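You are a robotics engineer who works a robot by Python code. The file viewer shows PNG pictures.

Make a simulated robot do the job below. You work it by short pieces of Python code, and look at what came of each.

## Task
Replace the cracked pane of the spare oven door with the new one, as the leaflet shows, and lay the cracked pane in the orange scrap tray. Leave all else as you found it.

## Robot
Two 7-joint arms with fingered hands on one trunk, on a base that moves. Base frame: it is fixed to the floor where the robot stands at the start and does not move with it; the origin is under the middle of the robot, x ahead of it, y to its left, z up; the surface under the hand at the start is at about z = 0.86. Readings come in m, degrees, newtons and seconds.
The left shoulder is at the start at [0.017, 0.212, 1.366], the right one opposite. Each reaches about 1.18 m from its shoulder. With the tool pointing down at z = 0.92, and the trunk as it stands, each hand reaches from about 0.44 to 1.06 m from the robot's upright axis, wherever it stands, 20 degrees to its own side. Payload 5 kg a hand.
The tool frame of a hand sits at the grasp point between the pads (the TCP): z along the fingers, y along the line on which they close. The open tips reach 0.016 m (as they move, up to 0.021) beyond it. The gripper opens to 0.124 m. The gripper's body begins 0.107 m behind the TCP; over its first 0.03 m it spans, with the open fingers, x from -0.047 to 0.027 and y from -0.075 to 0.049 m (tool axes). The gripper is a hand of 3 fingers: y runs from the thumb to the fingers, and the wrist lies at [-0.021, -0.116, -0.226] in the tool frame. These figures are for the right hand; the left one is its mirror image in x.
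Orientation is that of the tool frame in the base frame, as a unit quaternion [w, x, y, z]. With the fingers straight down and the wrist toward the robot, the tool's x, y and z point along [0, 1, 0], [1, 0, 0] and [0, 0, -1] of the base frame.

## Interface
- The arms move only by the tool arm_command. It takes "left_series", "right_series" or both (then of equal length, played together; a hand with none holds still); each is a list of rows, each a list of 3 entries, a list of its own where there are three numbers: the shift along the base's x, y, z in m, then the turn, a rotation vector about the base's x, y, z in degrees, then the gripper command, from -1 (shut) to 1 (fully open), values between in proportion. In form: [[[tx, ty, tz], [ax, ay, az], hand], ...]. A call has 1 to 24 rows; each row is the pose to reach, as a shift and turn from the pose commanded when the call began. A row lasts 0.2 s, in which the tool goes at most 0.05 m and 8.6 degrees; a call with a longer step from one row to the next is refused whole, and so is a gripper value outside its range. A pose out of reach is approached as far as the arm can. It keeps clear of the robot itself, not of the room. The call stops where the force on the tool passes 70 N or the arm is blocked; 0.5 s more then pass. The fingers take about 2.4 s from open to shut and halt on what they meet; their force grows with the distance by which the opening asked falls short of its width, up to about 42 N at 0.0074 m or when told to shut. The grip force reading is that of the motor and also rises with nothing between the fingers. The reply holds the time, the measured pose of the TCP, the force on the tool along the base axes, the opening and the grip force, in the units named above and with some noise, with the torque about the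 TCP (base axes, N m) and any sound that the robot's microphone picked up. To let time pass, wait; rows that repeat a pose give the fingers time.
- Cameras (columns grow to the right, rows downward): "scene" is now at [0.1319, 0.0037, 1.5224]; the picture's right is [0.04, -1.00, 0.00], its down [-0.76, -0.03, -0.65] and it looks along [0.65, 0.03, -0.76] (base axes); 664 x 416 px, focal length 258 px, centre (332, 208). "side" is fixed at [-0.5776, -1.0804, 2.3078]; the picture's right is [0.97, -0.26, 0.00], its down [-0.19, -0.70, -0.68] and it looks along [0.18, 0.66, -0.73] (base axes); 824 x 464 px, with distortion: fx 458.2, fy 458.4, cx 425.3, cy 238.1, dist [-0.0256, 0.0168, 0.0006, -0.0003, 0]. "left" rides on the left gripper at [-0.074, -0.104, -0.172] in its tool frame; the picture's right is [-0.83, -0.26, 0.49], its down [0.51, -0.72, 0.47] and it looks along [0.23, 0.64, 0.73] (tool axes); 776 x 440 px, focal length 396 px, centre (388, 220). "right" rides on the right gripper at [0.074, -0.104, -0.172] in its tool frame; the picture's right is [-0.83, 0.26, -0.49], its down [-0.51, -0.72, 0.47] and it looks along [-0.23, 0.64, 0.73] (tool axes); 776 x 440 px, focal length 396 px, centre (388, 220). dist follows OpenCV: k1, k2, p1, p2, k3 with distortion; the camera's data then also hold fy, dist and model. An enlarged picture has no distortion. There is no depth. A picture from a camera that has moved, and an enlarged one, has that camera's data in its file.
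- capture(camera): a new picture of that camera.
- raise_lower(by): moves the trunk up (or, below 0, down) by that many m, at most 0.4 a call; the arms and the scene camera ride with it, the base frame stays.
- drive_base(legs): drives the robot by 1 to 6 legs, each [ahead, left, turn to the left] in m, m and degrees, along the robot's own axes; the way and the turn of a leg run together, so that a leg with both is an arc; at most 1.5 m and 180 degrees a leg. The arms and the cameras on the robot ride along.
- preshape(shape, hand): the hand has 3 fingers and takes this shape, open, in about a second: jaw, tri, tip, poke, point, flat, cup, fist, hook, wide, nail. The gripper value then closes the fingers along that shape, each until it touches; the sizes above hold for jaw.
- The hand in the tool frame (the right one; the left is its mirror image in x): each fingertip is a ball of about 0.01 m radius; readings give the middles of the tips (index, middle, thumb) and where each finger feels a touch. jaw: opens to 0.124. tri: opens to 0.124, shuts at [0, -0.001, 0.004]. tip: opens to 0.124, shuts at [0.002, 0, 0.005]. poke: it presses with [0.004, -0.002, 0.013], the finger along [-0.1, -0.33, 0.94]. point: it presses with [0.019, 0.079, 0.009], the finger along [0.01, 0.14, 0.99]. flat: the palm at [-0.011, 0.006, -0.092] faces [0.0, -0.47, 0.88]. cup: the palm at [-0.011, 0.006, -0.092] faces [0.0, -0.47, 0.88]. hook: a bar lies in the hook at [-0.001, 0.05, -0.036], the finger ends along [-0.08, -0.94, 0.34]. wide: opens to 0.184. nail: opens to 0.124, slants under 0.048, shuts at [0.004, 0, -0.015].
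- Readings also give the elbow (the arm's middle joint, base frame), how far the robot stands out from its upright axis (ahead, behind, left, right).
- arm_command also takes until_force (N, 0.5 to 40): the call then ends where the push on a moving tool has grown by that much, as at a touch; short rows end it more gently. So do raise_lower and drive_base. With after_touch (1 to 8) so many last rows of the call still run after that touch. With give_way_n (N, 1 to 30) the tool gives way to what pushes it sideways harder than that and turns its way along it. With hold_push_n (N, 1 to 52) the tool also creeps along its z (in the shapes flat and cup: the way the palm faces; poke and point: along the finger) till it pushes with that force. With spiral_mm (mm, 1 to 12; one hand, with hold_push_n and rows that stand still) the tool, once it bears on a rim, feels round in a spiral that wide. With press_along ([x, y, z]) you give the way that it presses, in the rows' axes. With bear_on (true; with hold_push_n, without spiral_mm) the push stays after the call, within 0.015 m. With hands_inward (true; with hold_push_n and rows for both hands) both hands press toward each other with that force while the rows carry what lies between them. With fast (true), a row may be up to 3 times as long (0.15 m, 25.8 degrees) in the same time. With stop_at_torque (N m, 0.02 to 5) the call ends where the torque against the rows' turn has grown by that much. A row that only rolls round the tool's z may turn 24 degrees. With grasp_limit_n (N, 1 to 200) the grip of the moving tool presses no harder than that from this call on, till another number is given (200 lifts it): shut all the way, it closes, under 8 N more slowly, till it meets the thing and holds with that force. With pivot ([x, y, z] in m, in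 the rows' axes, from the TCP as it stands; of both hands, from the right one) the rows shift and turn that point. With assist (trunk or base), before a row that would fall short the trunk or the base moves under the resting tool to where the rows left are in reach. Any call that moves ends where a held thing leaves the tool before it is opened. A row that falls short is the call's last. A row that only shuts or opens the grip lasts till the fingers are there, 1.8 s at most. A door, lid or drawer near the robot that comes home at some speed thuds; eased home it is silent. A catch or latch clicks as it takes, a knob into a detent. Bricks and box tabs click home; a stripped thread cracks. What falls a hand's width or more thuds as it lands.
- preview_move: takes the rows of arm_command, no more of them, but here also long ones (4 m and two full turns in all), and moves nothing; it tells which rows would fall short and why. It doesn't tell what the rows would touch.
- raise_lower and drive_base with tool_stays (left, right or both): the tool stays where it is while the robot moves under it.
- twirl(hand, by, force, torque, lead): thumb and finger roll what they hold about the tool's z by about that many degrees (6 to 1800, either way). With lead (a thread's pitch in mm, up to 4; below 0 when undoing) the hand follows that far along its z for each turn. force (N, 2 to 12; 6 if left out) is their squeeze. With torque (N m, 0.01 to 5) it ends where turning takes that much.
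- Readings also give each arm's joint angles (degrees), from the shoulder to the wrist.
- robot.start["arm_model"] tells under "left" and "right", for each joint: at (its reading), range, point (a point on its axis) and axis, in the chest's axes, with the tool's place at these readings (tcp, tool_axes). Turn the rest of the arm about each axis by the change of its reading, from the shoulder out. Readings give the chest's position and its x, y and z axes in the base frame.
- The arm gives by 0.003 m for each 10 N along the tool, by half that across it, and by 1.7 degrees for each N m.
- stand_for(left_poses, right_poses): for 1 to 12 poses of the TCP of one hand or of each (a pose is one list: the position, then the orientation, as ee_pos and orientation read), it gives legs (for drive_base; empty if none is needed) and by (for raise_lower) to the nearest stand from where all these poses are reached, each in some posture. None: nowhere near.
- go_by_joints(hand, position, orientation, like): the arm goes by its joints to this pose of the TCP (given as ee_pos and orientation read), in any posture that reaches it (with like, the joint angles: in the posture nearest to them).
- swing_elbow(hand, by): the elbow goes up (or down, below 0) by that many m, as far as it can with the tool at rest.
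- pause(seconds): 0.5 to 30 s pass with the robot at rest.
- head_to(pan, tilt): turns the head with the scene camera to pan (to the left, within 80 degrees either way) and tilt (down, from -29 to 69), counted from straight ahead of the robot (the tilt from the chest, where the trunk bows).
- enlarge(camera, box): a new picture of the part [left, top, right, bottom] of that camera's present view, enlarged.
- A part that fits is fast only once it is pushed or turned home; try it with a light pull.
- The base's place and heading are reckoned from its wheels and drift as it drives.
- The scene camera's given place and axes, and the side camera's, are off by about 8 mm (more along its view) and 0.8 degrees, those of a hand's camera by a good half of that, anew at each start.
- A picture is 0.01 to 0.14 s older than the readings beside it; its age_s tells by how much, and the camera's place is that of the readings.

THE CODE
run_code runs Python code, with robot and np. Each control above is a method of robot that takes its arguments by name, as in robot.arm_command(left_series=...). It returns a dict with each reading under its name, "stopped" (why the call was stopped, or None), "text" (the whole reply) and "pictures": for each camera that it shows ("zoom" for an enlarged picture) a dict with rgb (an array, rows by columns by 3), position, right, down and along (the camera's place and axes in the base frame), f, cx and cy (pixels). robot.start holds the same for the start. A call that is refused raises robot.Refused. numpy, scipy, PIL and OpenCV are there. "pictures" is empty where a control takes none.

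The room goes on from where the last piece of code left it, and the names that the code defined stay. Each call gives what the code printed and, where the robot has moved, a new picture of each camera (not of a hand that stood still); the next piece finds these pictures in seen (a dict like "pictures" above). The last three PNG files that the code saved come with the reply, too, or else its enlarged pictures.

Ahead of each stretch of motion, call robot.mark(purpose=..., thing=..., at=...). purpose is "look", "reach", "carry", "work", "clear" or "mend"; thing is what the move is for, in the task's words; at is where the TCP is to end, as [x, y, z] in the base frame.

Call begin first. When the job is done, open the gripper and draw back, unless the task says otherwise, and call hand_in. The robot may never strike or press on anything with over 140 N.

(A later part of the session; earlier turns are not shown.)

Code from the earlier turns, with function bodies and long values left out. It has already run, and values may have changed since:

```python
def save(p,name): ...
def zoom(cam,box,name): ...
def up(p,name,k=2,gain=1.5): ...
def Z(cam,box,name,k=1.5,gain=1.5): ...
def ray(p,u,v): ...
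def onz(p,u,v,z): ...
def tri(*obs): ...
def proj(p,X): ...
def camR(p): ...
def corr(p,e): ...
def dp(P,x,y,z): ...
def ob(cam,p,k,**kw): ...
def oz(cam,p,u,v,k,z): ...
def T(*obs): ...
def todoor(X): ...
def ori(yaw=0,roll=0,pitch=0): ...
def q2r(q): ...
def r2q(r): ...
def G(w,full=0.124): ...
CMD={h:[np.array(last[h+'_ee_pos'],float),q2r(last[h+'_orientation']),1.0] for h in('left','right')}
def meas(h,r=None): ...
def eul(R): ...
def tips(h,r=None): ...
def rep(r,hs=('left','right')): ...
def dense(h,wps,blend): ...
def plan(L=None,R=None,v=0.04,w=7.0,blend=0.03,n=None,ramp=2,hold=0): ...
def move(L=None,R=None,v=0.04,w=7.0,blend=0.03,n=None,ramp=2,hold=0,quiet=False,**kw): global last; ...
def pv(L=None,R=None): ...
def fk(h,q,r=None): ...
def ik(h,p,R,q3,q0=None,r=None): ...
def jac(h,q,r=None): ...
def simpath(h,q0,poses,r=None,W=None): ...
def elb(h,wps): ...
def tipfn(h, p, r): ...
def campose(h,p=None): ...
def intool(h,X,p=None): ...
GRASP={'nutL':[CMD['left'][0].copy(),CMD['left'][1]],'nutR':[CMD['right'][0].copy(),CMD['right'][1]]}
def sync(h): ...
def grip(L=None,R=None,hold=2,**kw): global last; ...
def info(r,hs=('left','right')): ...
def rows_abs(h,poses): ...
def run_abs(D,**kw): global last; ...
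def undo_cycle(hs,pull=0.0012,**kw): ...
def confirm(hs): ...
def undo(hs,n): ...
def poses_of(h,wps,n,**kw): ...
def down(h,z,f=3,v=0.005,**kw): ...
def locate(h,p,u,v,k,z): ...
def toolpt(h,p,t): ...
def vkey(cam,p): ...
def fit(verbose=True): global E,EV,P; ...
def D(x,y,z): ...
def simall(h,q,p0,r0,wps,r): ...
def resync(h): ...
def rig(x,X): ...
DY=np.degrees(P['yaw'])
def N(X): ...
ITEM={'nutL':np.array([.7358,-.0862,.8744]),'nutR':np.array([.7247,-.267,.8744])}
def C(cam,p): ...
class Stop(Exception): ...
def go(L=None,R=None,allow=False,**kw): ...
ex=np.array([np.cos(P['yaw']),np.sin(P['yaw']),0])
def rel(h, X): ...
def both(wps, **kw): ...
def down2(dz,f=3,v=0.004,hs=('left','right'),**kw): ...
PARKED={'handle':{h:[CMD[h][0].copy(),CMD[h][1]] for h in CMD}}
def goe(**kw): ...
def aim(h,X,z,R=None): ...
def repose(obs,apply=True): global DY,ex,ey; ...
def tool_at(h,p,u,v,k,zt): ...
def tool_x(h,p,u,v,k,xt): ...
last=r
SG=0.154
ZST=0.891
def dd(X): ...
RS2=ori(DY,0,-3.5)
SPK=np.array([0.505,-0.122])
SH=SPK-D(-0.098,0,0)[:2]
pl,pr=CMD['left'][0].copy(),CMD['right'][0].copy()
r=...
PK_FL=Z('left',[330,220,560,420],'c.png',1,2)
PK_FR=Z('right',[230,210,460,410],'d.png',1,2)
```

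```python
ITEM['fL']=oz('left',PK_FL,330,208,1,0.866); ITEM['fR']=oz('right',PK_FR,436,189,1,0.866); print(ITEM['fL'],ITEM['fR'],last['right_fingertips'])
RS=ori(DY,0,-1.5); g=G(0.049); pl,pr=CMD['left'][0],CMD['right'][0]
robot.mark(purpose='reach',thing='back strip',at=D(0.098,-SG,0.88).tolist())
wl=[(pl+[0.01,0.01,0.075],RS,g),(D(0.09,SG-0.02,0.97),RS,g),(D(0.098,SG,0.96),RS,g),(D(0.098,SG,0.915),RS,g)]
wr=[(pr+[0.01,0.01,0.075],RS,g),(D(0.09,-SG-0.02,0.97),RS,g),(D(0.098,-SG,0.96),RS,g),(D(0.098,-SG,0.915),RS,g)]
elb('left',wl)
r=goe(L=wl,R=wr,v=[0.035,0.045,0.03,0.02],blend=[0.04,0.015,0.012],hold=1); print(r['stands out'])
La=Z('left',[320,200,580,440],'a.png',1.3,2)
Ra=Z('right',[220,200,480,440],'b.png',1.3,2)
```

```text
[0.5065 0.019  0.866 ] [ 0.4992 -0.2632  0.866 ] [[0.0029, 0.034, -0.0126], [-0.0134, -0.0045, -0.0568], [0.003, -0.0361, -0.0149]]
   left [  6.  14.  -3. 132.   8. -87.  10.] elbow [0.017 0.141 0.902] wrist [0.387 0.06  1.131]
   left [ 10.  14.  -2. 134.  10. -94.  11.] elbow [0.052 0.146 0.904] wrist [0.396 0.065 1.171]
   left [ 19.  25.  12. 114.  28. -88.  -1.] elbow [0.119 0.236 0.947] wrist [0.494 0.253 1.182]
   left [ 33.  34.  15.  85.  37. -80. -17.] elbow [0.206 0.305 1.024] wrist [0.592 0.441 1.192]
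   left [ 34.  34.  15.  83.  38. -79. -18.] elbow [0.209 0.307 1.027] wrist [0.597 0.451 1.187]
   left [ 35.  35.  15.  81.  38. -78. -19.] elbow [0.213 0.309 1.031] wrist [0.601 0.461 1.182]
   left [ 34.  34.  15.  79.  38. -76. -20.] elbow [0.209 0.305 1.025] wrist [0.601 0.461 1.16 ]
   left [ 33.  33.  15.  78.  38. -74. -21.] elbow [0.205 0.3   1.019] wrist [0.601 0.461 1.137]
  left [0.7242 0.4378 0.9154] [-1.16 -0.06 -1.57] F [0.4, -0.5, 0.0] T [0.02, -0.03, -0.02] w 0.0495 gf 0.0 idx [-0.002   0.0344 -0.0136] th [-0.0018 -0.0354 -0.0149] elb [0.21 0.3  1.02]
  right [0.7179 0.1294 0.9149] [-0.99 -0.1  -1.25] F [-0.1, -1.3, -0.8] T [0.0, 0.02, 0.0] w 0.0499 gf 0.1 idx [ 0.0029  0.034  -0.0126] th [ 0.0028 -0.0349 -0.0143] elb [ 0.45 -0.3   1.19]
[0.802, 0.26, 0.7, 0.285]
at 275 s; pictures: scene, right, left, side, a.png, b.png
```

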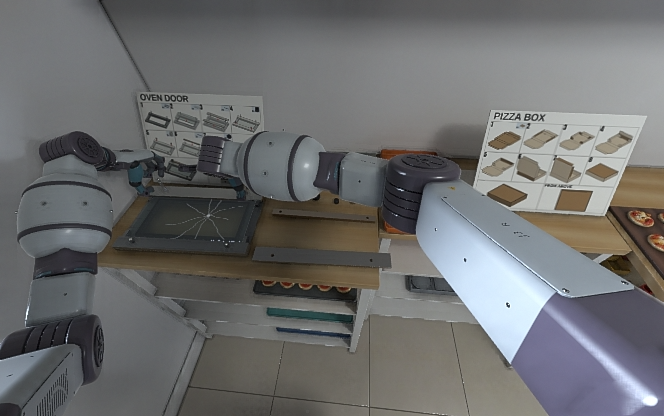

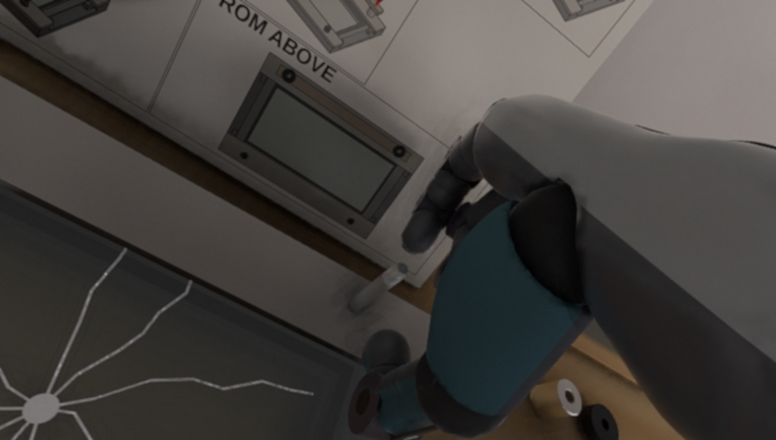

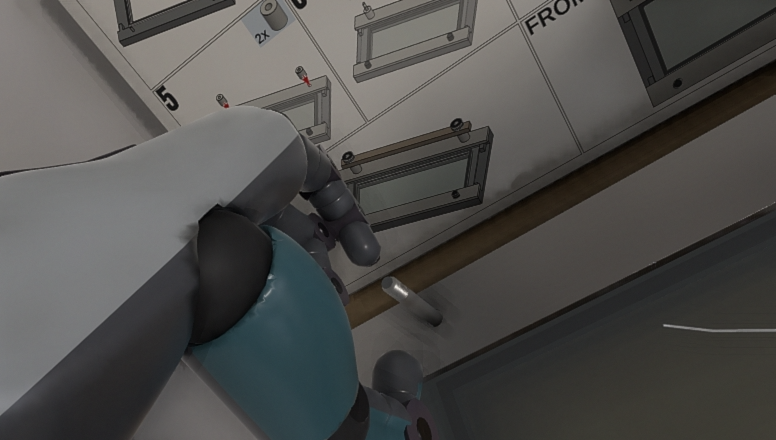

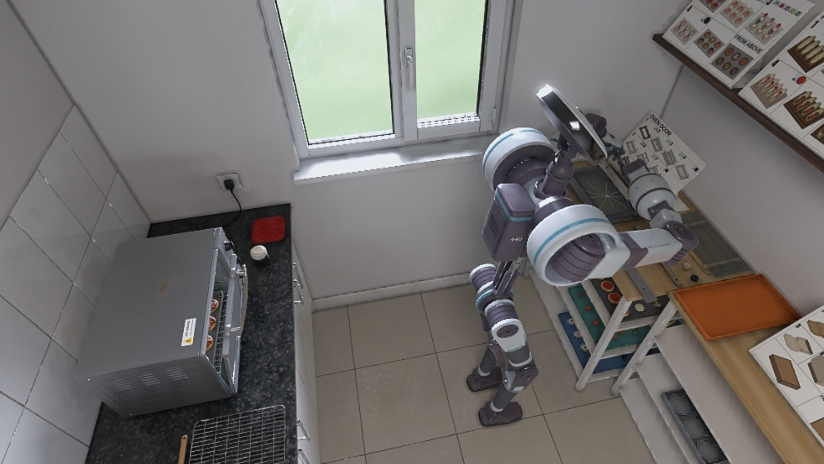

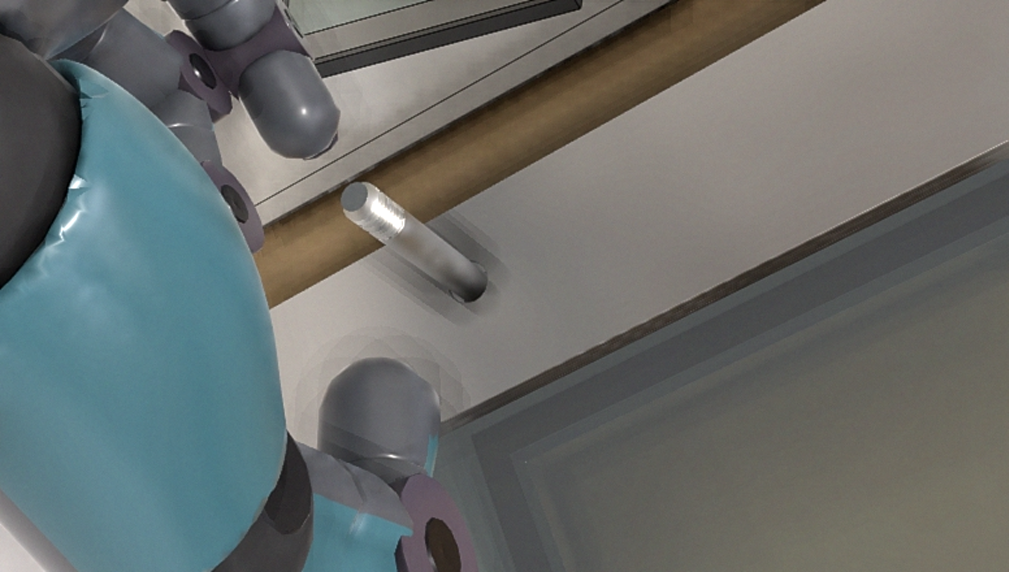

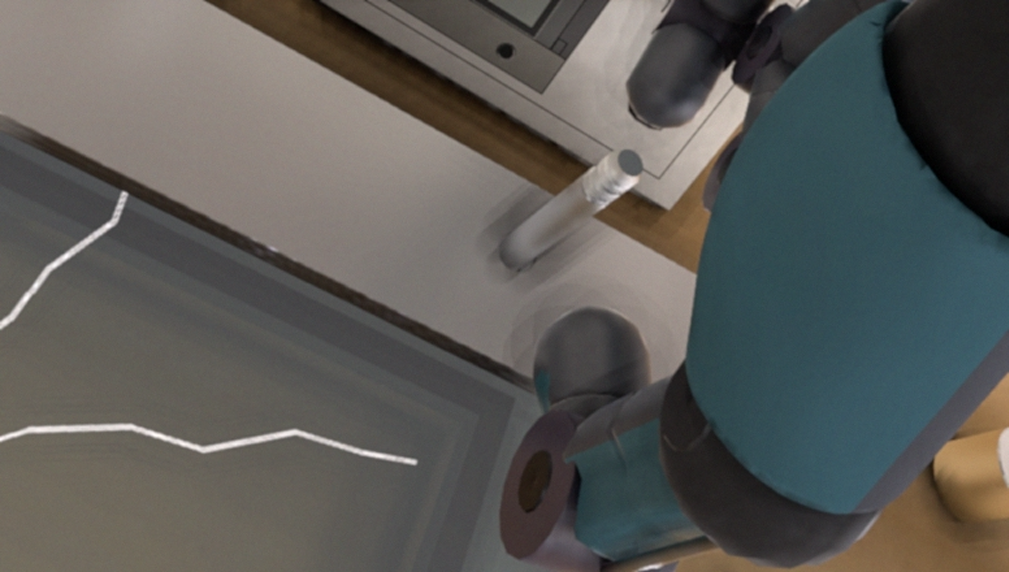

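```python
for n,(h,p,pts) in dict(Lout=('left',La,[(272,307),(825,0)]),Lin=('left',La,[(443,421),(1009,140)]),Rout=('right',Ra,[(207,0),(695,274)]),Rin=('right',Ra,[(0,113),(533,379)])).items():
    print(n,[dd(oz(h,p,u,v,1.3,ZST)) for u,v in pts])
for z in (0.941,0.943): print('studs',z,dd(oz('left',La,354,197,1.3,z)),dd(oz('right',Ra,630,162,1.3,z)))
print('holes',dd(oz('left',La,468,282,1.3,ZST)),dd(oz('right',Ra,518,252,1.3,ZST)))
for h in CMD: print(h,dd(campose(h)[0]),dd(meas(h)[0]),dd(CMD[h][0]),CMD[h][0][2],campose(h)[0][2],meas(h)[0][2])
```

```text
Lout [array([0.1184, 0.1898]), array([0.1191, 0.0406])]
Lin [array([0.0736, 0.155 ]), array([0.0743, 0.032 ])]
Rout [array([ 0.1177, -0.0519]), array([ 0.1176, -0.1895])]
Rin [array([ 0.0725, -0.0346]), array([ 0.073 , -0.1551])]
studs 0.941 [0.1007 0.1397] [ 0.1004 -0.1416]
studs 0.943 [0.0993 0.1388] [ 0.0988 -0.1407]
holes [0.0994 0.1389] [ 0.0989 -0.1418]
left [0.1001 0.1549] [0.0998 0.1544] [0.098 0.154] 0.915 0.915429306634263 0.9171
right [ 0.1    -0.1536] [ 0.0998 -0.1529] [ 0.098 -0.154] 0.915 0.9149324176957587 0.9168
at 275 s; pictures: none, as the robot has not moved
```

```python
g=G(0.046)
tl=np.r_[(CMD['left'][0]-ex*0.003)[:2],0.885]; tr=np.r_[(CMD['right'][0]-ex*0.0037)[:2],0.885]
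r=go(L=[(tl+[0,0,0.015],RS,g),(tl,RS,g)],R=[(tr+[0,0,0.015],RS,g),(tr,RS,g)],v=0.01,blend=0.003)
r=down2(0.012,f=2.5,v=0.002)
```

```text
left [0.7206 0.4384 0.8846] [-1.17 -0.06 -1.55] F [-0.9, 0.5, -0.4] T [0.0, 0.03, -0.01] w 0.0454 gf 0.1 idx [-0.003   0.0334 -0.0141] th [-0.0024 -0.0341 -0.0163] elb [0.2  0.3  1.01]
  right [0.714  0.1296 0.8853] [-1.07 -0.06 -1.38] F [-0.9, -0.8, 1.0] T [0.0, -0.05, 0.0] w 0.0463 gf 0.1 idx [ 0.0031  0.0333 -0.015 ] th [ 0.003  -0.0329 -0.0175] elb [ 0.44 -0.3   1.17]
down: stopped in row 5 (right hand): the force on the tool changed by as much as 
  left [0.7207 0.437  0.8794] [-1.2   0.03 -1.48] F [-0.3, 0.5, 0.2] T [-0.02, 0.02, 0.02] w 0.0454 gf 0.0 idx [-0.003   0.0334 -0.0141] th [-0.0024 -0.0341 -0.0163] elb [0.2  0.3  1.01]
  right [0.7135 0.1306 0.8785] [-1.03 -0.1  -1.24] F [-1.0, 0.1, 1.9] T [-0.01, 0.06, -0.03] w 0.0463 gf 0.0 idx [ 0.0031  0.0333 -0.015 ] th [ 0.003  -0.0329 -0.0175] elb [ 0.44 -0.3   1.18]
   > right_touch: [-, -, [0.0024, -0.0331, -0.0061]]
at 278 s; pictures: scene, right, left, side
```

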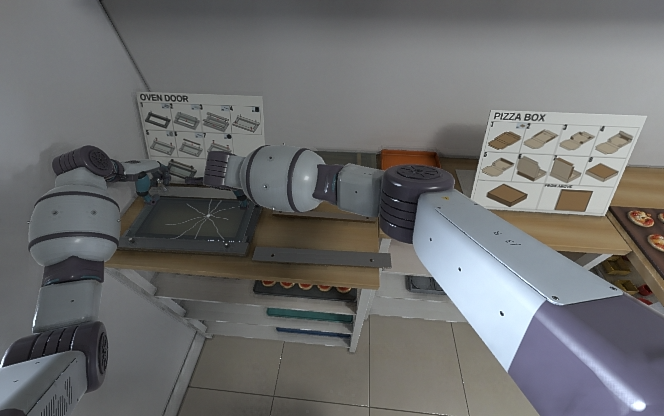

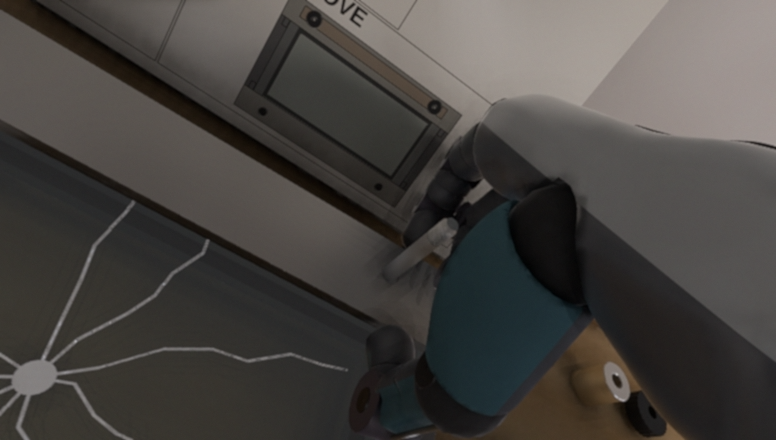

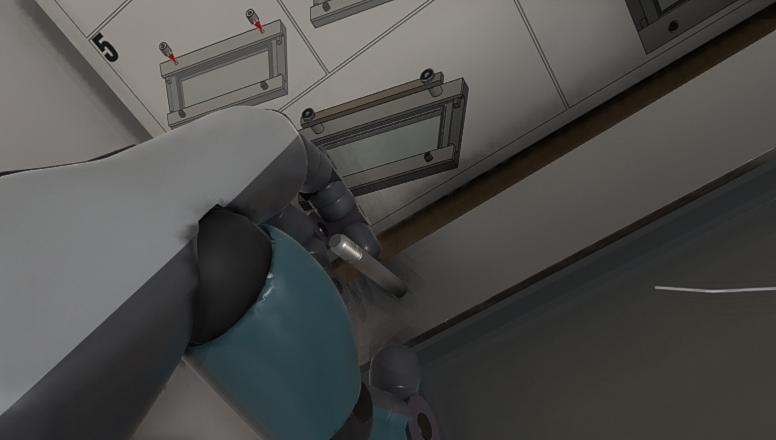

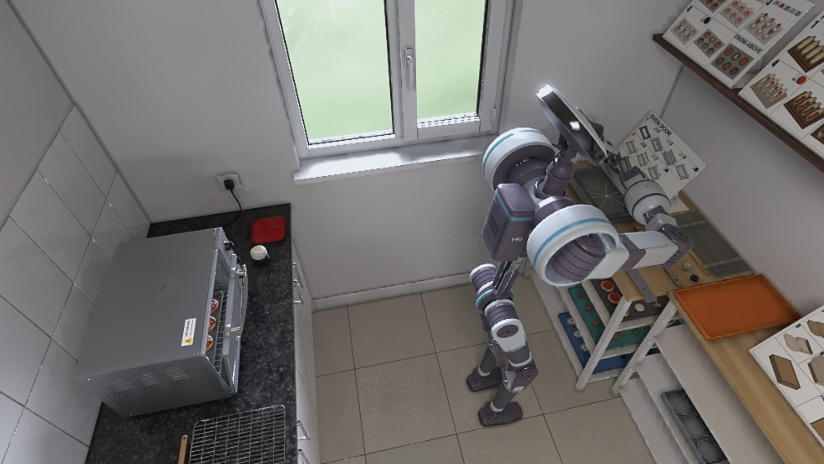

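```python
RS2=ori(DY,0,-3)
r=run_abs({h:[(CMD[h][0]+[0,0,0.0005],RS2,G(0.046))]*2+[(CMD[h][0]+[0,0,0.0005],RS2,G(0.028))]*3 for h in CMD},hold_push_n=2,grasp_limit_n=10); info(r)
for h in CMD: resync(h); CMD[h][1]=RS2
GRASP['bs']={h:[CMD[h][0].copy(),CMD[h][1]] for h in CMD}
BL0=Z('left',[330,220,500,400],'c.png',1.2,2); BR0=Z('right',[290,210,460,390],'d.png',1.2,2)
robot.mark(purpose='carry',thing='back strip',at=[0.502,-0.276,0.862])
r=both([[0,0,0.014]],v=0.008,ramp=0,allow=True)
La=Z('left',[330,220,500,400],'a.png',1.2,2); Ra=Z('right',[290,210,460,390],'b.png',1.2,2)
```

```text
left [0.7203 0.4383 0.8778] [-1.07 -0.01 -3.07] F [-0.25, 0.32, 1.7] T [-0.02, 0.03, 0.05] w 0.0384 gf 10.3 idx [-0.0042  0.0293 -0.015 ] th [-0.0031 -0.0304 -0.0171] elb [0.19 0.29 1.01]
  right [0.7146 0.1299 0.8789] [-1.03  0.15 -2.5 ] F [-0.02, -0.02, 1.78] T [0.04, 0.0, 0.01] w 0.0393 gf 10.0 idx [ 0.0046  0.0285 -0.014 ] th [ 0.0021 -0.0292 -0.0168] elb [ 0.45 -0.3   1.18]
   > left_touch: [[-0.0034, 0.0228, -0.0113], -, [0.0003, -0.0229, -0.0093]]
   > right_touch: [[0.0022, 0.0234, -0.0095], -, [0.0009, -0.0216, -0.0098]]
  left [0.7207 0.4375 0.8924] [-1.26 -0.02 -2.97] F [-2.5, -0.2, -0.1] T [-0.02, -0.05, 0.03] w 0.0382 gf 10.0 idx [-0.0042  0.0293 -0.015 ] th [-0.0031 -0.0304 -0.0171] elb [0.2  0.3  1.01]
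  right [0.7135 0.1297 0.8921] [-1.12  0.03 -2.5 ] F [0.7, 0.1, -0.1] T [0.01, 0.02, -0.01] w 0.0388 gf 10.3 idx [ 0.0046  0.0285 -0.014 ] th [ 0.0021 -0.0292 -0.0168] elb [ 0.45 -0.3   1.18]
   > left_touch: [[-0.0003, 0.0228, -0.0069], -, [0.0013, -0.0219, -0.0076]]
   > right_touch: [[-0.0004, 0.0227, -0.0066], -, [-0.0004, -0.0218, -0.0092]]
at 281 s; pictures: scene, right, left, side, d.png, a.png, b.png
```

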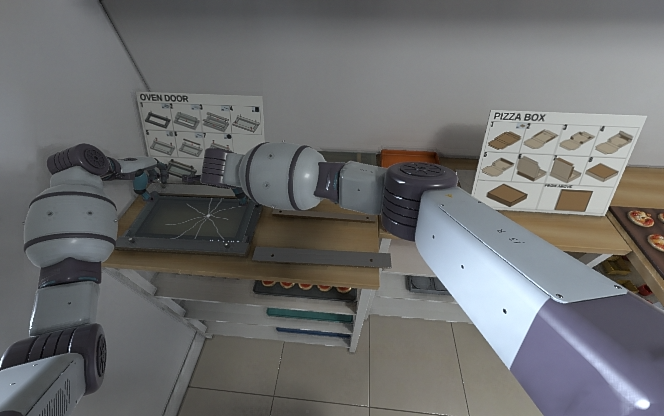

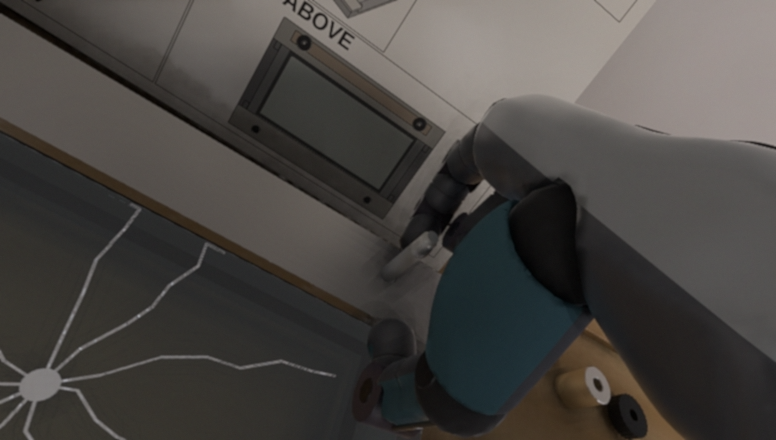

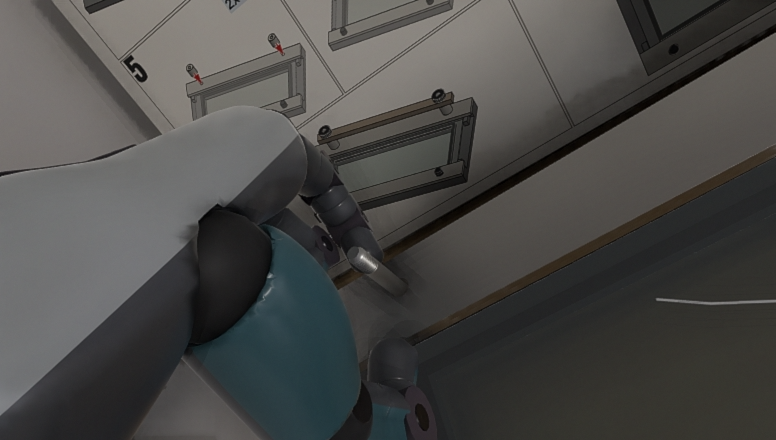

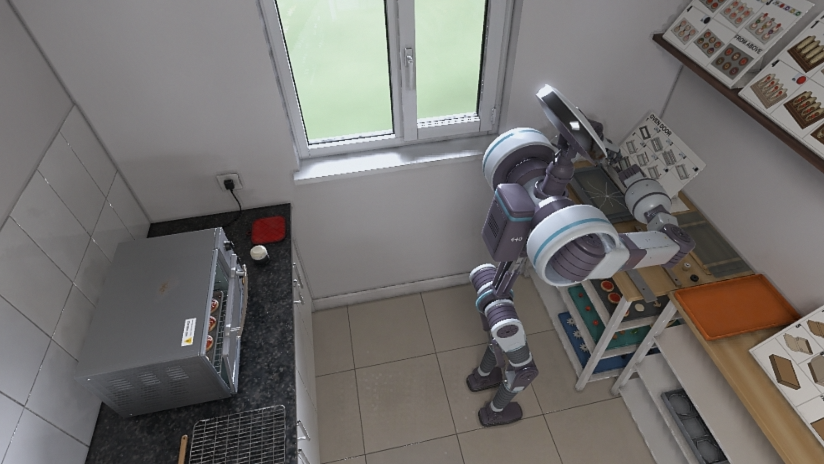

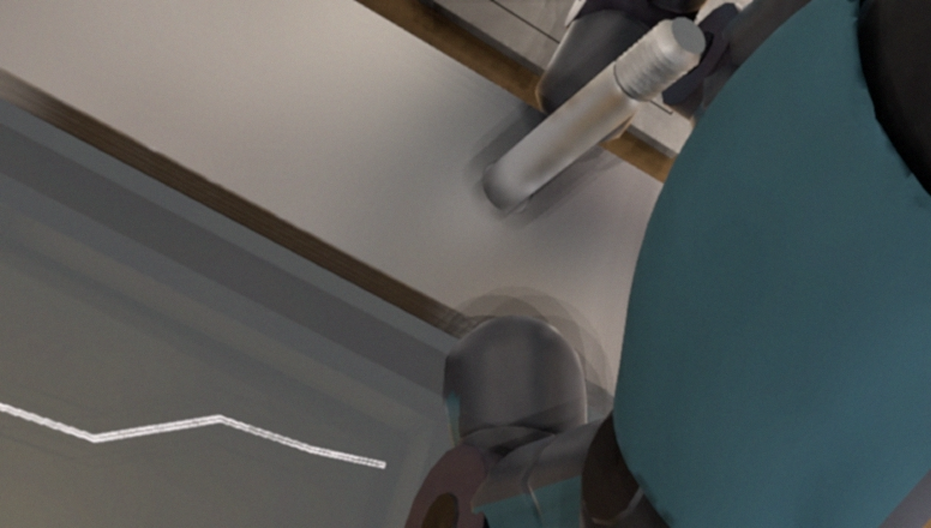

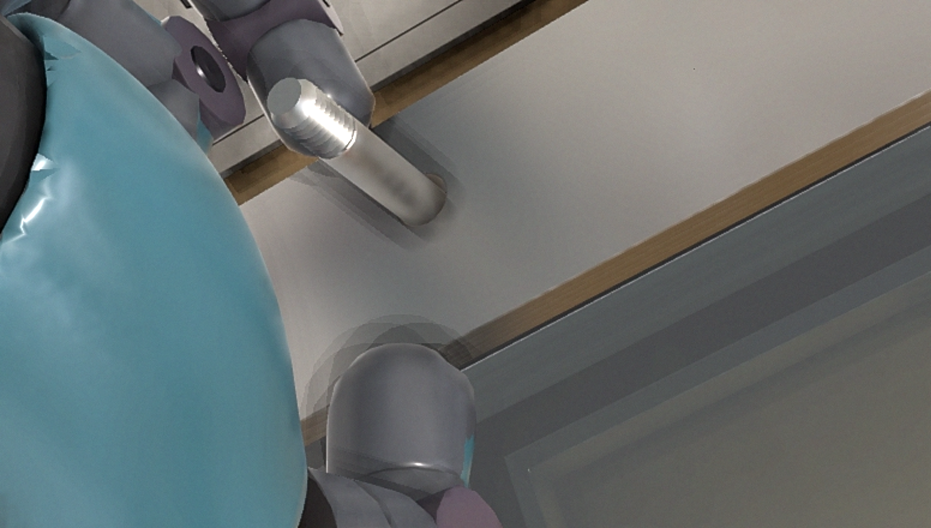

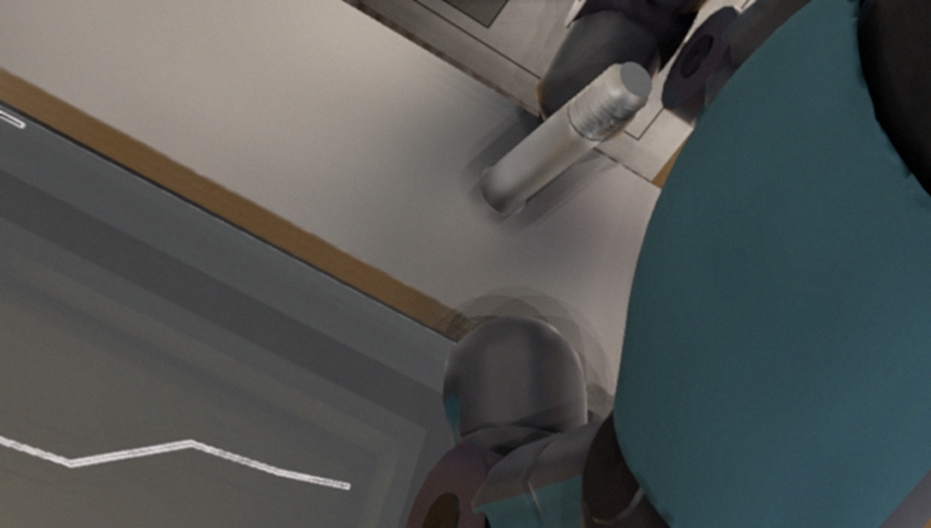

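```python
def HB(h,r=None): return (campose(h)[0]+meas(h)[0])/2
r=go(L=[(CMD['left'][0]+[-0.0005,0,0.06],)],R=[(CMD['right'][0]+[0,0,0.06],)],v=0.012)
BL1=Z('left',[330,220,500,400],'c.png',1.2,2); BR1=Z('right',[290,210,460,390],'d.png',1.2,2)
sl=np.array([0.5133,0.019])-D(0.0994,0.139,0)[:2]; sr=np.array([0.506,-0.2632])-D(0.099,-0.1418,0)[:2]; print(sl,sr)
pl,pr=CMD['left'][0],CMD['right'][0]; sm=(sl+sr)/2; sl=np.array([sl[0],sm[1]]); sr=np.array([sr[0],sm[1]])
def path(p,s,zend): return [(p+np.r_[s*0.12,0.008],),(p+np.r_[s*0.8,0.0],),(np.r_[p[:2]+s,0.91],),(np.r_[p[:2]+s,zend],)]
r=go(L=path(pl,sl,0.868),R=path(pr,sr,0.868),v=[0.025,0.038,0.033,0.02],blend=[0.02,0.04,0.02])
r=down2(0.014,f=2.5,v=0.003)
La=Z('left',[330,220,500,400],'a.png',1.2,2); Ra=Z('right',[290,210,460,390],'b.png',1.2,2)
```

```text
left [0.7203 0.438  0.9506] [-1.21  0.08 -3.01] F [-0.5, -0.6, 0.1] T [0.01, -0.01, 0.03] w 0.0382 gf 10.2 idx [-0.0041  0.0285 -0.0135] th [-0.0031 -0.0304 -0.0171] elb [0.2  0.31 1.02]
  right [0.715  0.1301 0.9518] [-0.9   0.1  -2.44] F [0.6, 1.7, -0.5] T [0.0, 0.01, -0.01] w 0.0388 gf 9.6 idx [ 0.0046  0.0285 -0.014 ] th [ 0.0021 -0.0292 -0.0168] elb [ 0.46 -0.31  1.21]
   > left_touch: [[-0.0002, 0.0222, -0.007], -, [0.0013, -0.0225, -0.0081]]
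   > right_touch: [[-0.0007, 0.0227, -0.0071], -, [0.0001, -0.0216, -0.0085]]
[-0.2099 -0.4029] [-0.2111 -0.4043]
  left [0.511  0.0357 0.8668] [-1.43  0.03 -3.04] F [-0.7, 0.1, 0.4] T [-0.04, 0.03, -0.07] w 0.0377 gf 9.5 idx [-0.0041  0.0285 -0.0135] th [-0.0031 -0.0304 -0.0171] elb [-0.01  0.13  0.9 ]
  right [ 0.5023 -0.2741  0.8652] [-0.9  -0.23 -2.85] F [1.2, -1.3, 0.1] T [0.05, -0.07, 0.05] w 0.0387 gf 10.1 idx [ 0.0046  0.0285 -0.014 ] th [ 0.0032 -0.0297 -0.0172] elb [ 0.31 -0.72  1.19]
   > left_touch: [[0.0008, 0.0223, -0.0054], -, [0.0016, -0.0217, -0.0075]]
   > right_touch: [[-0.0007, 0.0232, -0.0079], -, [-0.0011, -0.0216, -0.0066]]
down: stopped in row 2 (right hand): the force on the tool changed by as much as 
  left [0.5112 0.0349 0.8666] [-1.36 -0.   -2.96] F [0.3, 1.0, -0.8] T [0.0, 0.03, -0.08] w 0.0377 gf 10.2 idx [-0.0041  0.0285 -0.0135] th [-0.0031 -0.0304 -0.0171] elb [-0.01  0.14  0.9 ]
  right [ 0.5041 -0.2745  0.8655] [-0.83 -0.12 -2.89] F [0.4, 0.0, -0.3] T [0.04, -0.03, 0.04] w 0.0391 gf 9.7 idx [ 0.0039  0.0299 -0.0147] th [ 0.0032 -0.0297 -0.0172] elb [ 0.31 -0.72  1.18]
   > left_touch: [[0.0008, 0.0224, -0.0061], -, [0.0013, -0.0224, -0.0075]]
   > right_touch: [[-0.0012, 0.023, -0.0063], -, [-0.0009, -0.023, -0.0084]]
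at 288 s; pictures: scene, right, left, side, d.png, a.png, b.png
```

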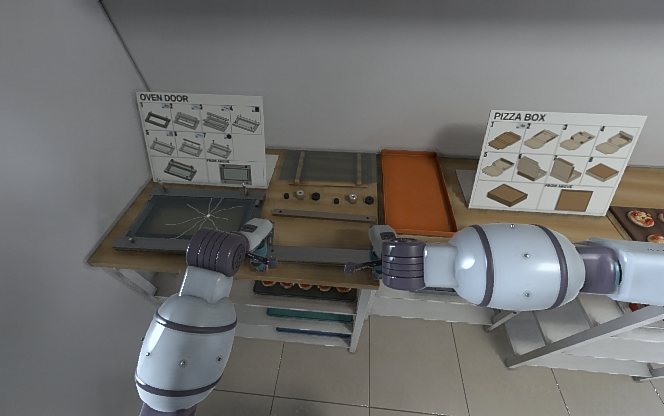

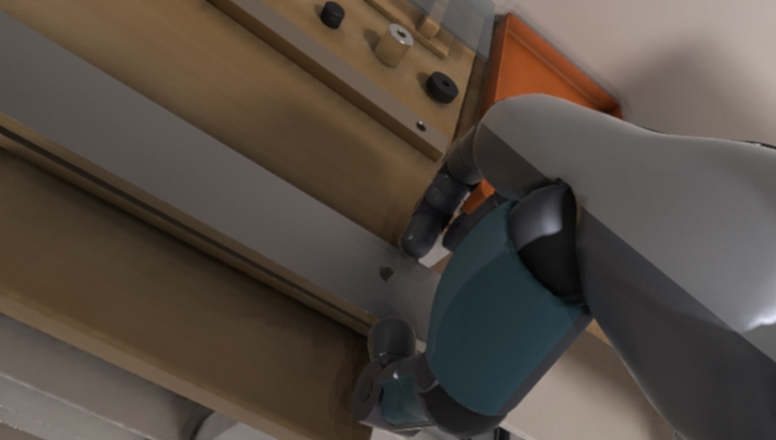

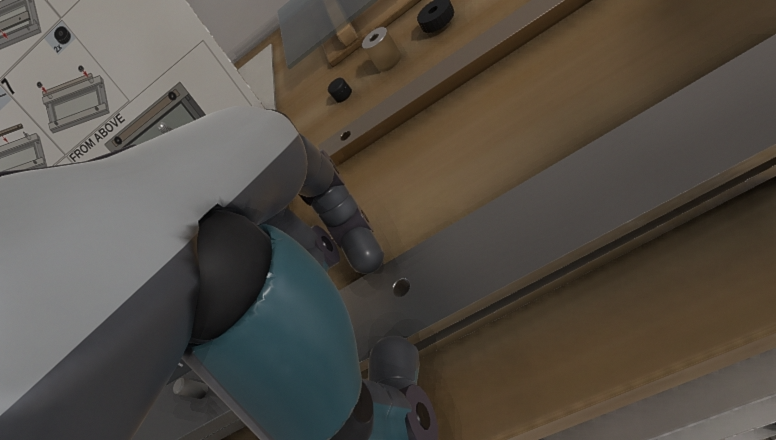

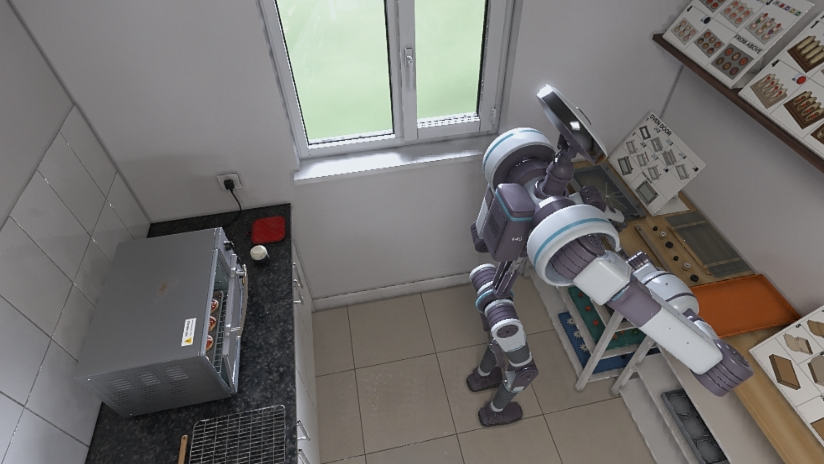

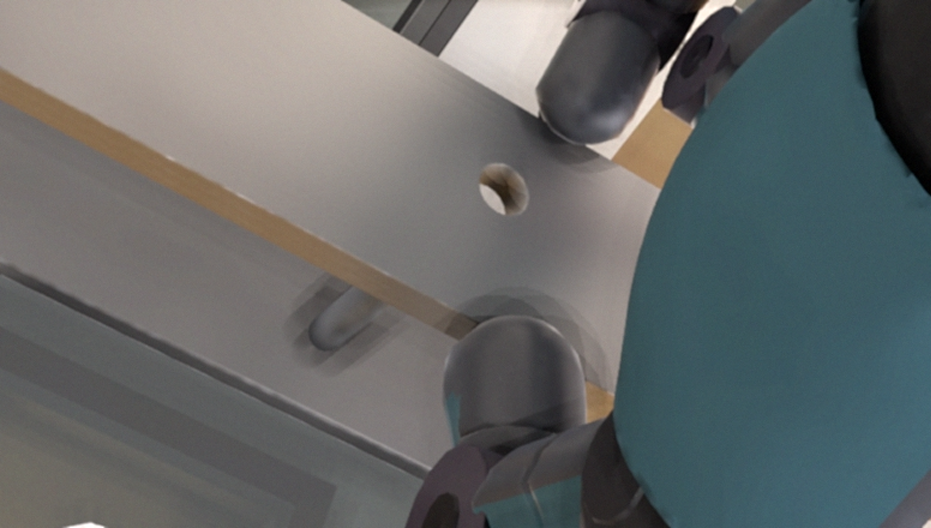

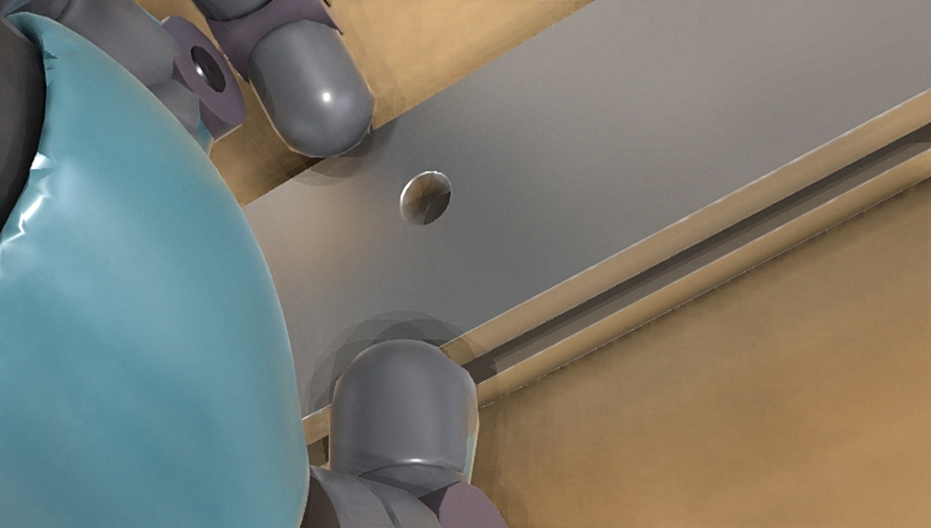

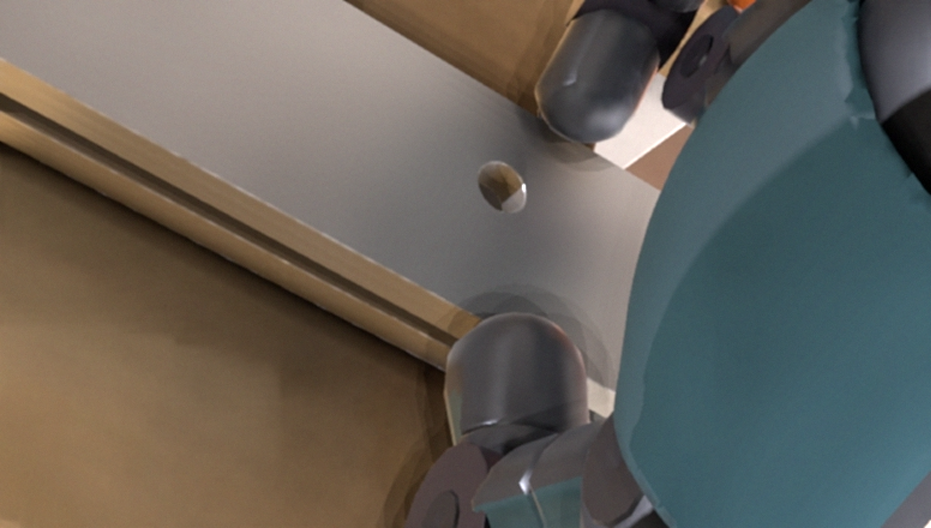

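```python
from PIL import Image
for c in ['scene','left','right']:
    r_=robot.capture(camera=c); Image.fromarray(r_['pictures'][c]['rgb']).resize((1240,int(1240*r_['pictures'][c]['rgb'].shape[0]/r_['pictures'][c]['rgb'].shape[1]))).save(f'now_{c}.png')
print(last['text'])
```

```text
clock: 287.9
left_ee_pos: [0.5103, 0.0344, 0.8672]
left_orientation: [0.018, 0.715, 0.699, 0.017]
left_force: [0.3, 1.0, -0.8]
left_wrist_torque: [0.0, 0.03, -0.08]
left_grip_width: 0.0377
left_gripper_force: 10.2
left_shape: nail
left_fingertips: [[-0.0041, 0.0285, -0.0135], [0.0128, -0.0029, -0.0705], [-0.0031, -0.0304, -0.0171]]
left_touch: [[0.0008, 0.0224, -0.0061], -, [0.0013, -0.0224, -0.0075]]
left_joint angles: [2.2, 13.0, -3.3, 128.9, 7.1, -80.0, 9.9]
left_elbow: [-0.0108, 0.1372, 0.8988]
right_ee_pos: [0.5037, -0.2731, 0.8668]
right_orientation: [0.019, 0.712, 0.702, 0.016]
right_force: [0.4, 0.0, -0.3]
right_wrist_torque: [0.04, -0.03, 0.04]
right_grip_width: 0.0391
right_gripper_force: 9.7
right_shape: nail
right_fingertips: [[0.0039, 0.0299, -0.0147], [-0.0131, -0.0032, -0.0715], [0.0032, -0.0297, -0.0172]]
right_touch: [[-0.0012, 0.023, -0.0063], -, [-0.0009, -0.023, -0.0084]]
right_joint angles: [69.1, 47.1, -98.0, 128.1, 13.5, -80.4, 93.6]
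right_elbow: [0.3115, -0.7191, 1.1795]
left joints allow a turn about the tool's z of: [250.0, -30.0]
right joints allow a turn about the tool's z of: [80.0, -80.0]
trunk travel left (down, up): [-0.55, 0.013]
robot x, y, heading: [0.0033, -0.1825, -0.0]
stands out: [0.586, 0.26, 0.389, 0.619]
chest position: [-0.0031, -0.1811, 1.3717]
chest axes: [[0.9849, -0.0023, -0.1733], [0.0023, 1.0, 0.0], [0.1733, -0.0004, 0.9849]]
head pan, tilt: [2.5, 49.5]
stops so far: 1
stopped in row 2 (right hand): the force on the tool changed by as much as was asked; the commanded pose now lies on the row's line, as far along as the tool got
at 288 s; pictures: now_scene.png, now_left.png, now_right.png
```

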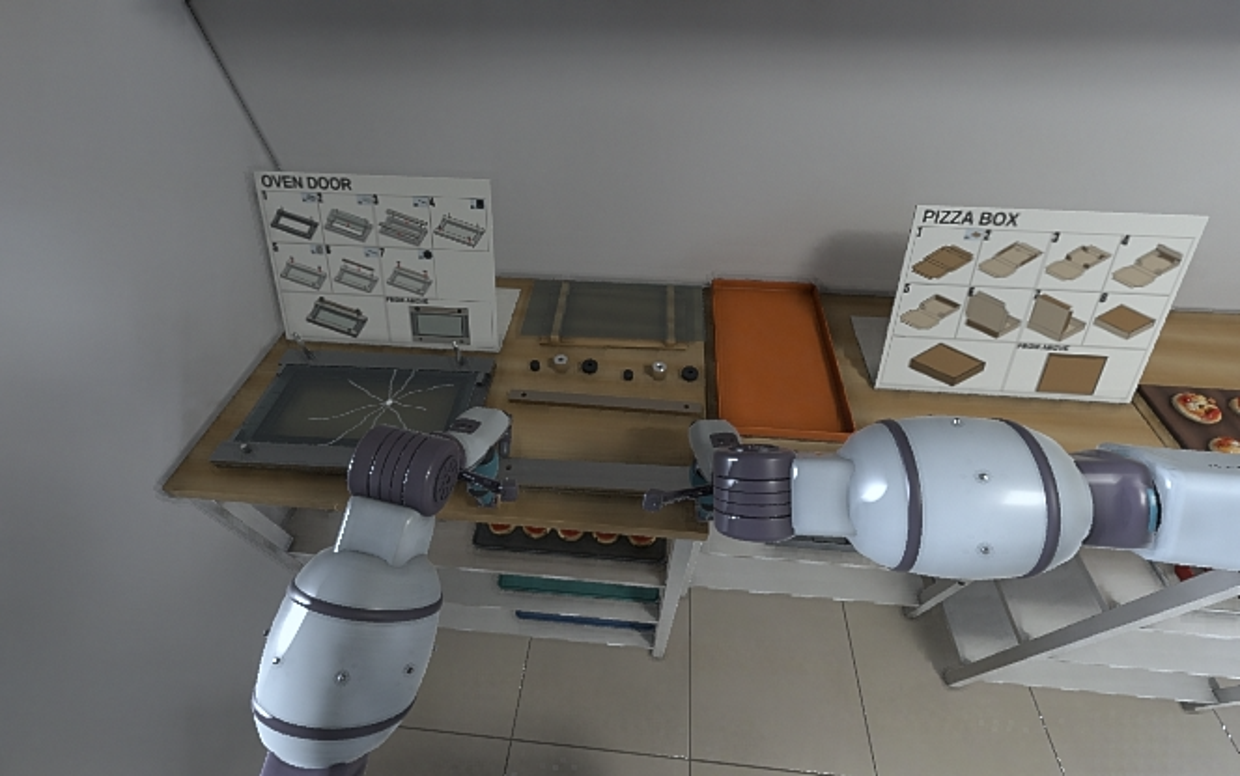

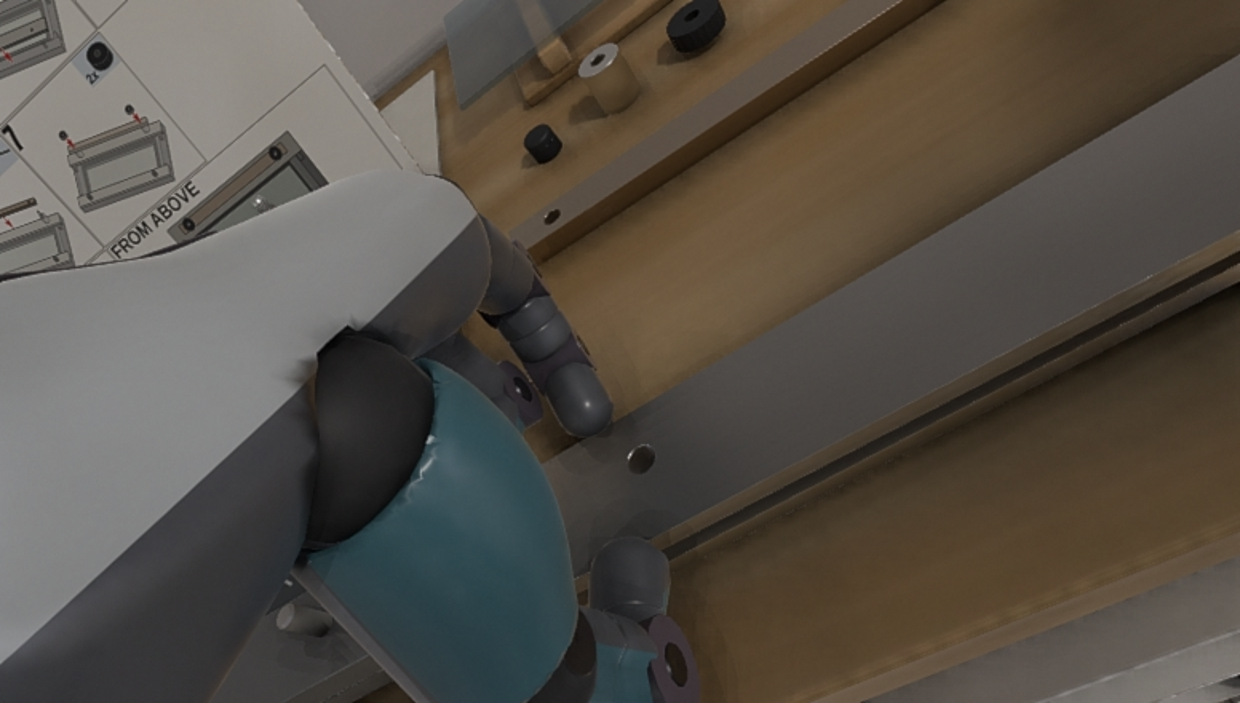

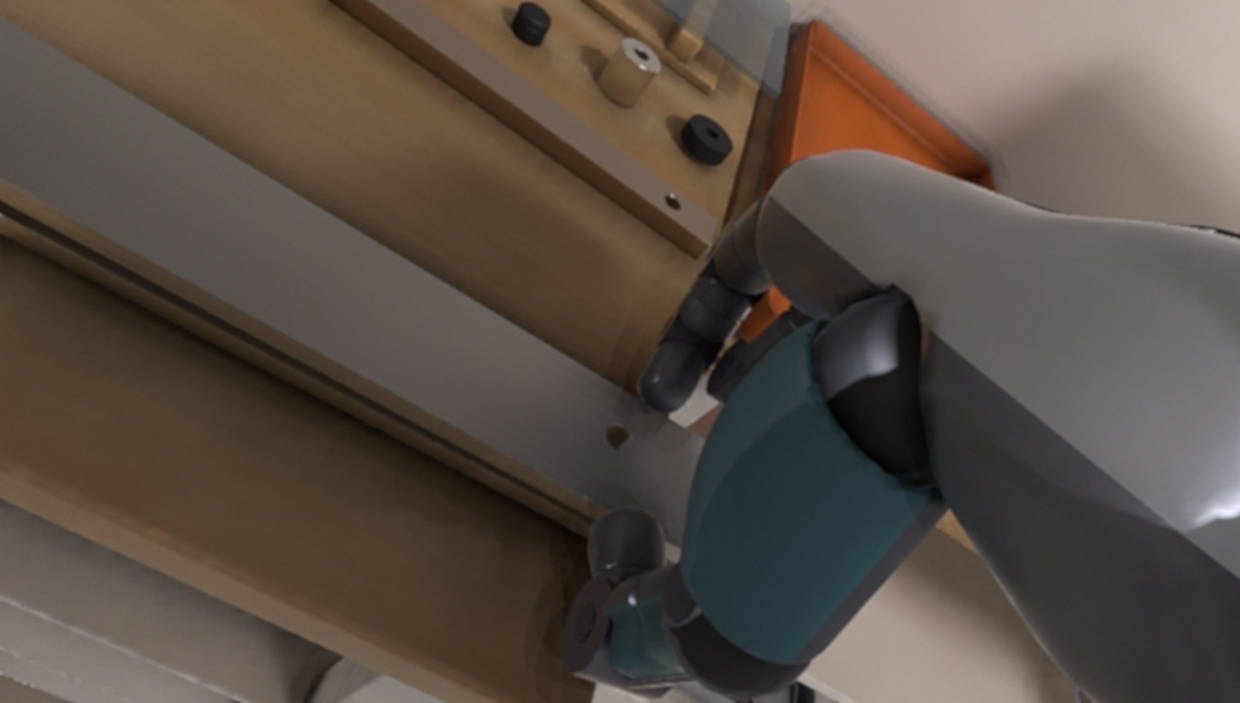

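```python
PARKED['bs']={h:[CMD[h][0].copy(),CMD[h][1]] for h in ('left','right')}
robot.mark(purpose='clear',thing='back strip',at=(CMD['right'][0]+[0,0,0.03]).tolist())
p0={h:CMD[h][0].copy() for h in ('left','right')}
seq=[(-0.0007,0.036),(-0.0013,0.042),(-0.0015,0.047),(0.001,0.050),(0.006,0.051),(0.016,0.052),(0.03,0.052)]
r=run_abs({h:[(p0[h]+[0,0,dz],CMD[h][1],G(w)) for dz,w in seq] for h in p0}); info(r)
```

```text
left [0.5103 0.0339 0.8974] [-1.16  0.08 -3.07] F [0.6, -0.2, 0.3] T [0.0, -0.02, 0.01] w 0.051 gf 0.1 idx [-0.004   0.036  -0.0125] th [-0.0017 -0.0368 -0.0132] elb [0.   0.14 0.9 ]
  right [ 0.5015 -0.2733  0.8954] [-0.89 -0.14 -2.82] F [-0.2, -0.1, 0.6] T [-0.02, -0.03, 0.02] w 0.0509 gf 0.0 idx [ 0.0023  0.0359 -0.0121] th [ 0.0037 -0.0365 -0.0137] elb [ 0.31 -0.72  1.19]
at 290 s; pictures: scene, right, left, side
```

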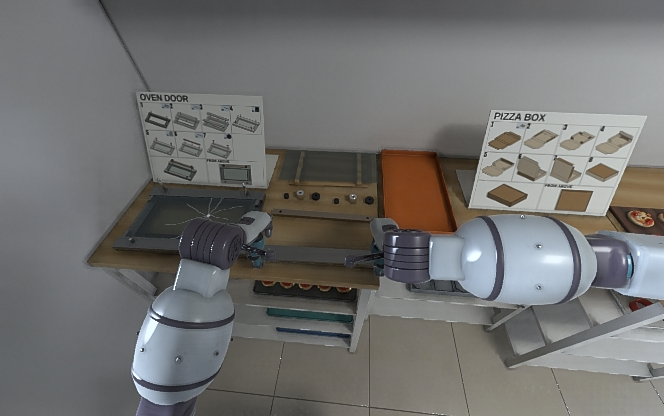

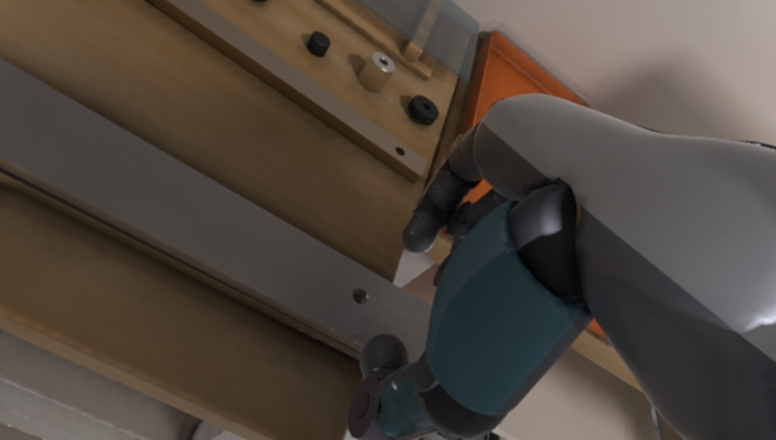

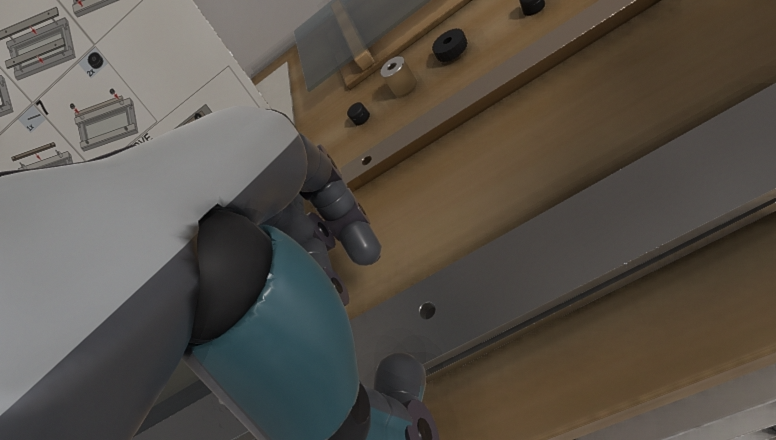

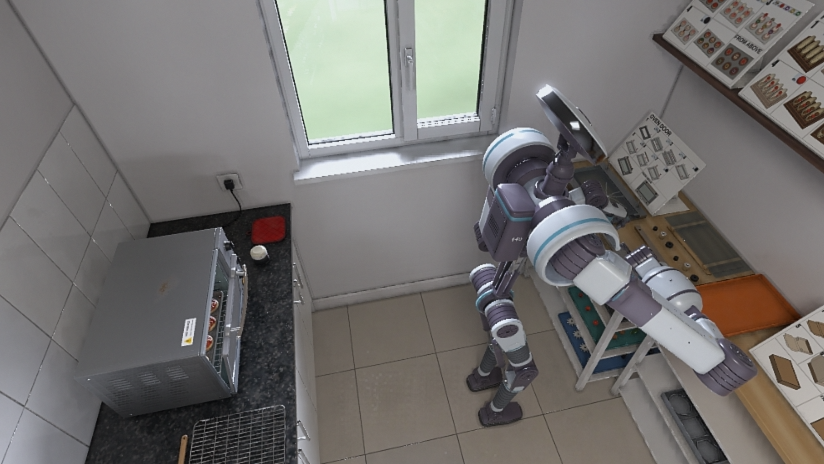

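```python
pl=robot.capture(camera='left')['pictures']['left']; pr=robot.capture(camera='right')['pictures']['right']
ITEM['bL']=oz('left',pl,427,310.5,1,0.872); ITEM['bR']=oz('right',pr,360.5,296,1,0.872); print(ITEM['bL'],ITEM['bR'])
zs=Z('scene',[100,160,290,270],'door.png',k=1.6,gain=1.5)
zs2=Z('scene',[255,135,455,235],'newpane.png',k=1.6,gain=1.4)
zs3=Z('scene',[130,85,280,195],'leaf.png',k=1.6,gain=1.3)
```

```text
[0.5168 0.0207 0.872 ] [ 0.5079 -0.2624  0.872 ]
at 290 s; pictures: door.png, newpane.png, leaf.png
```

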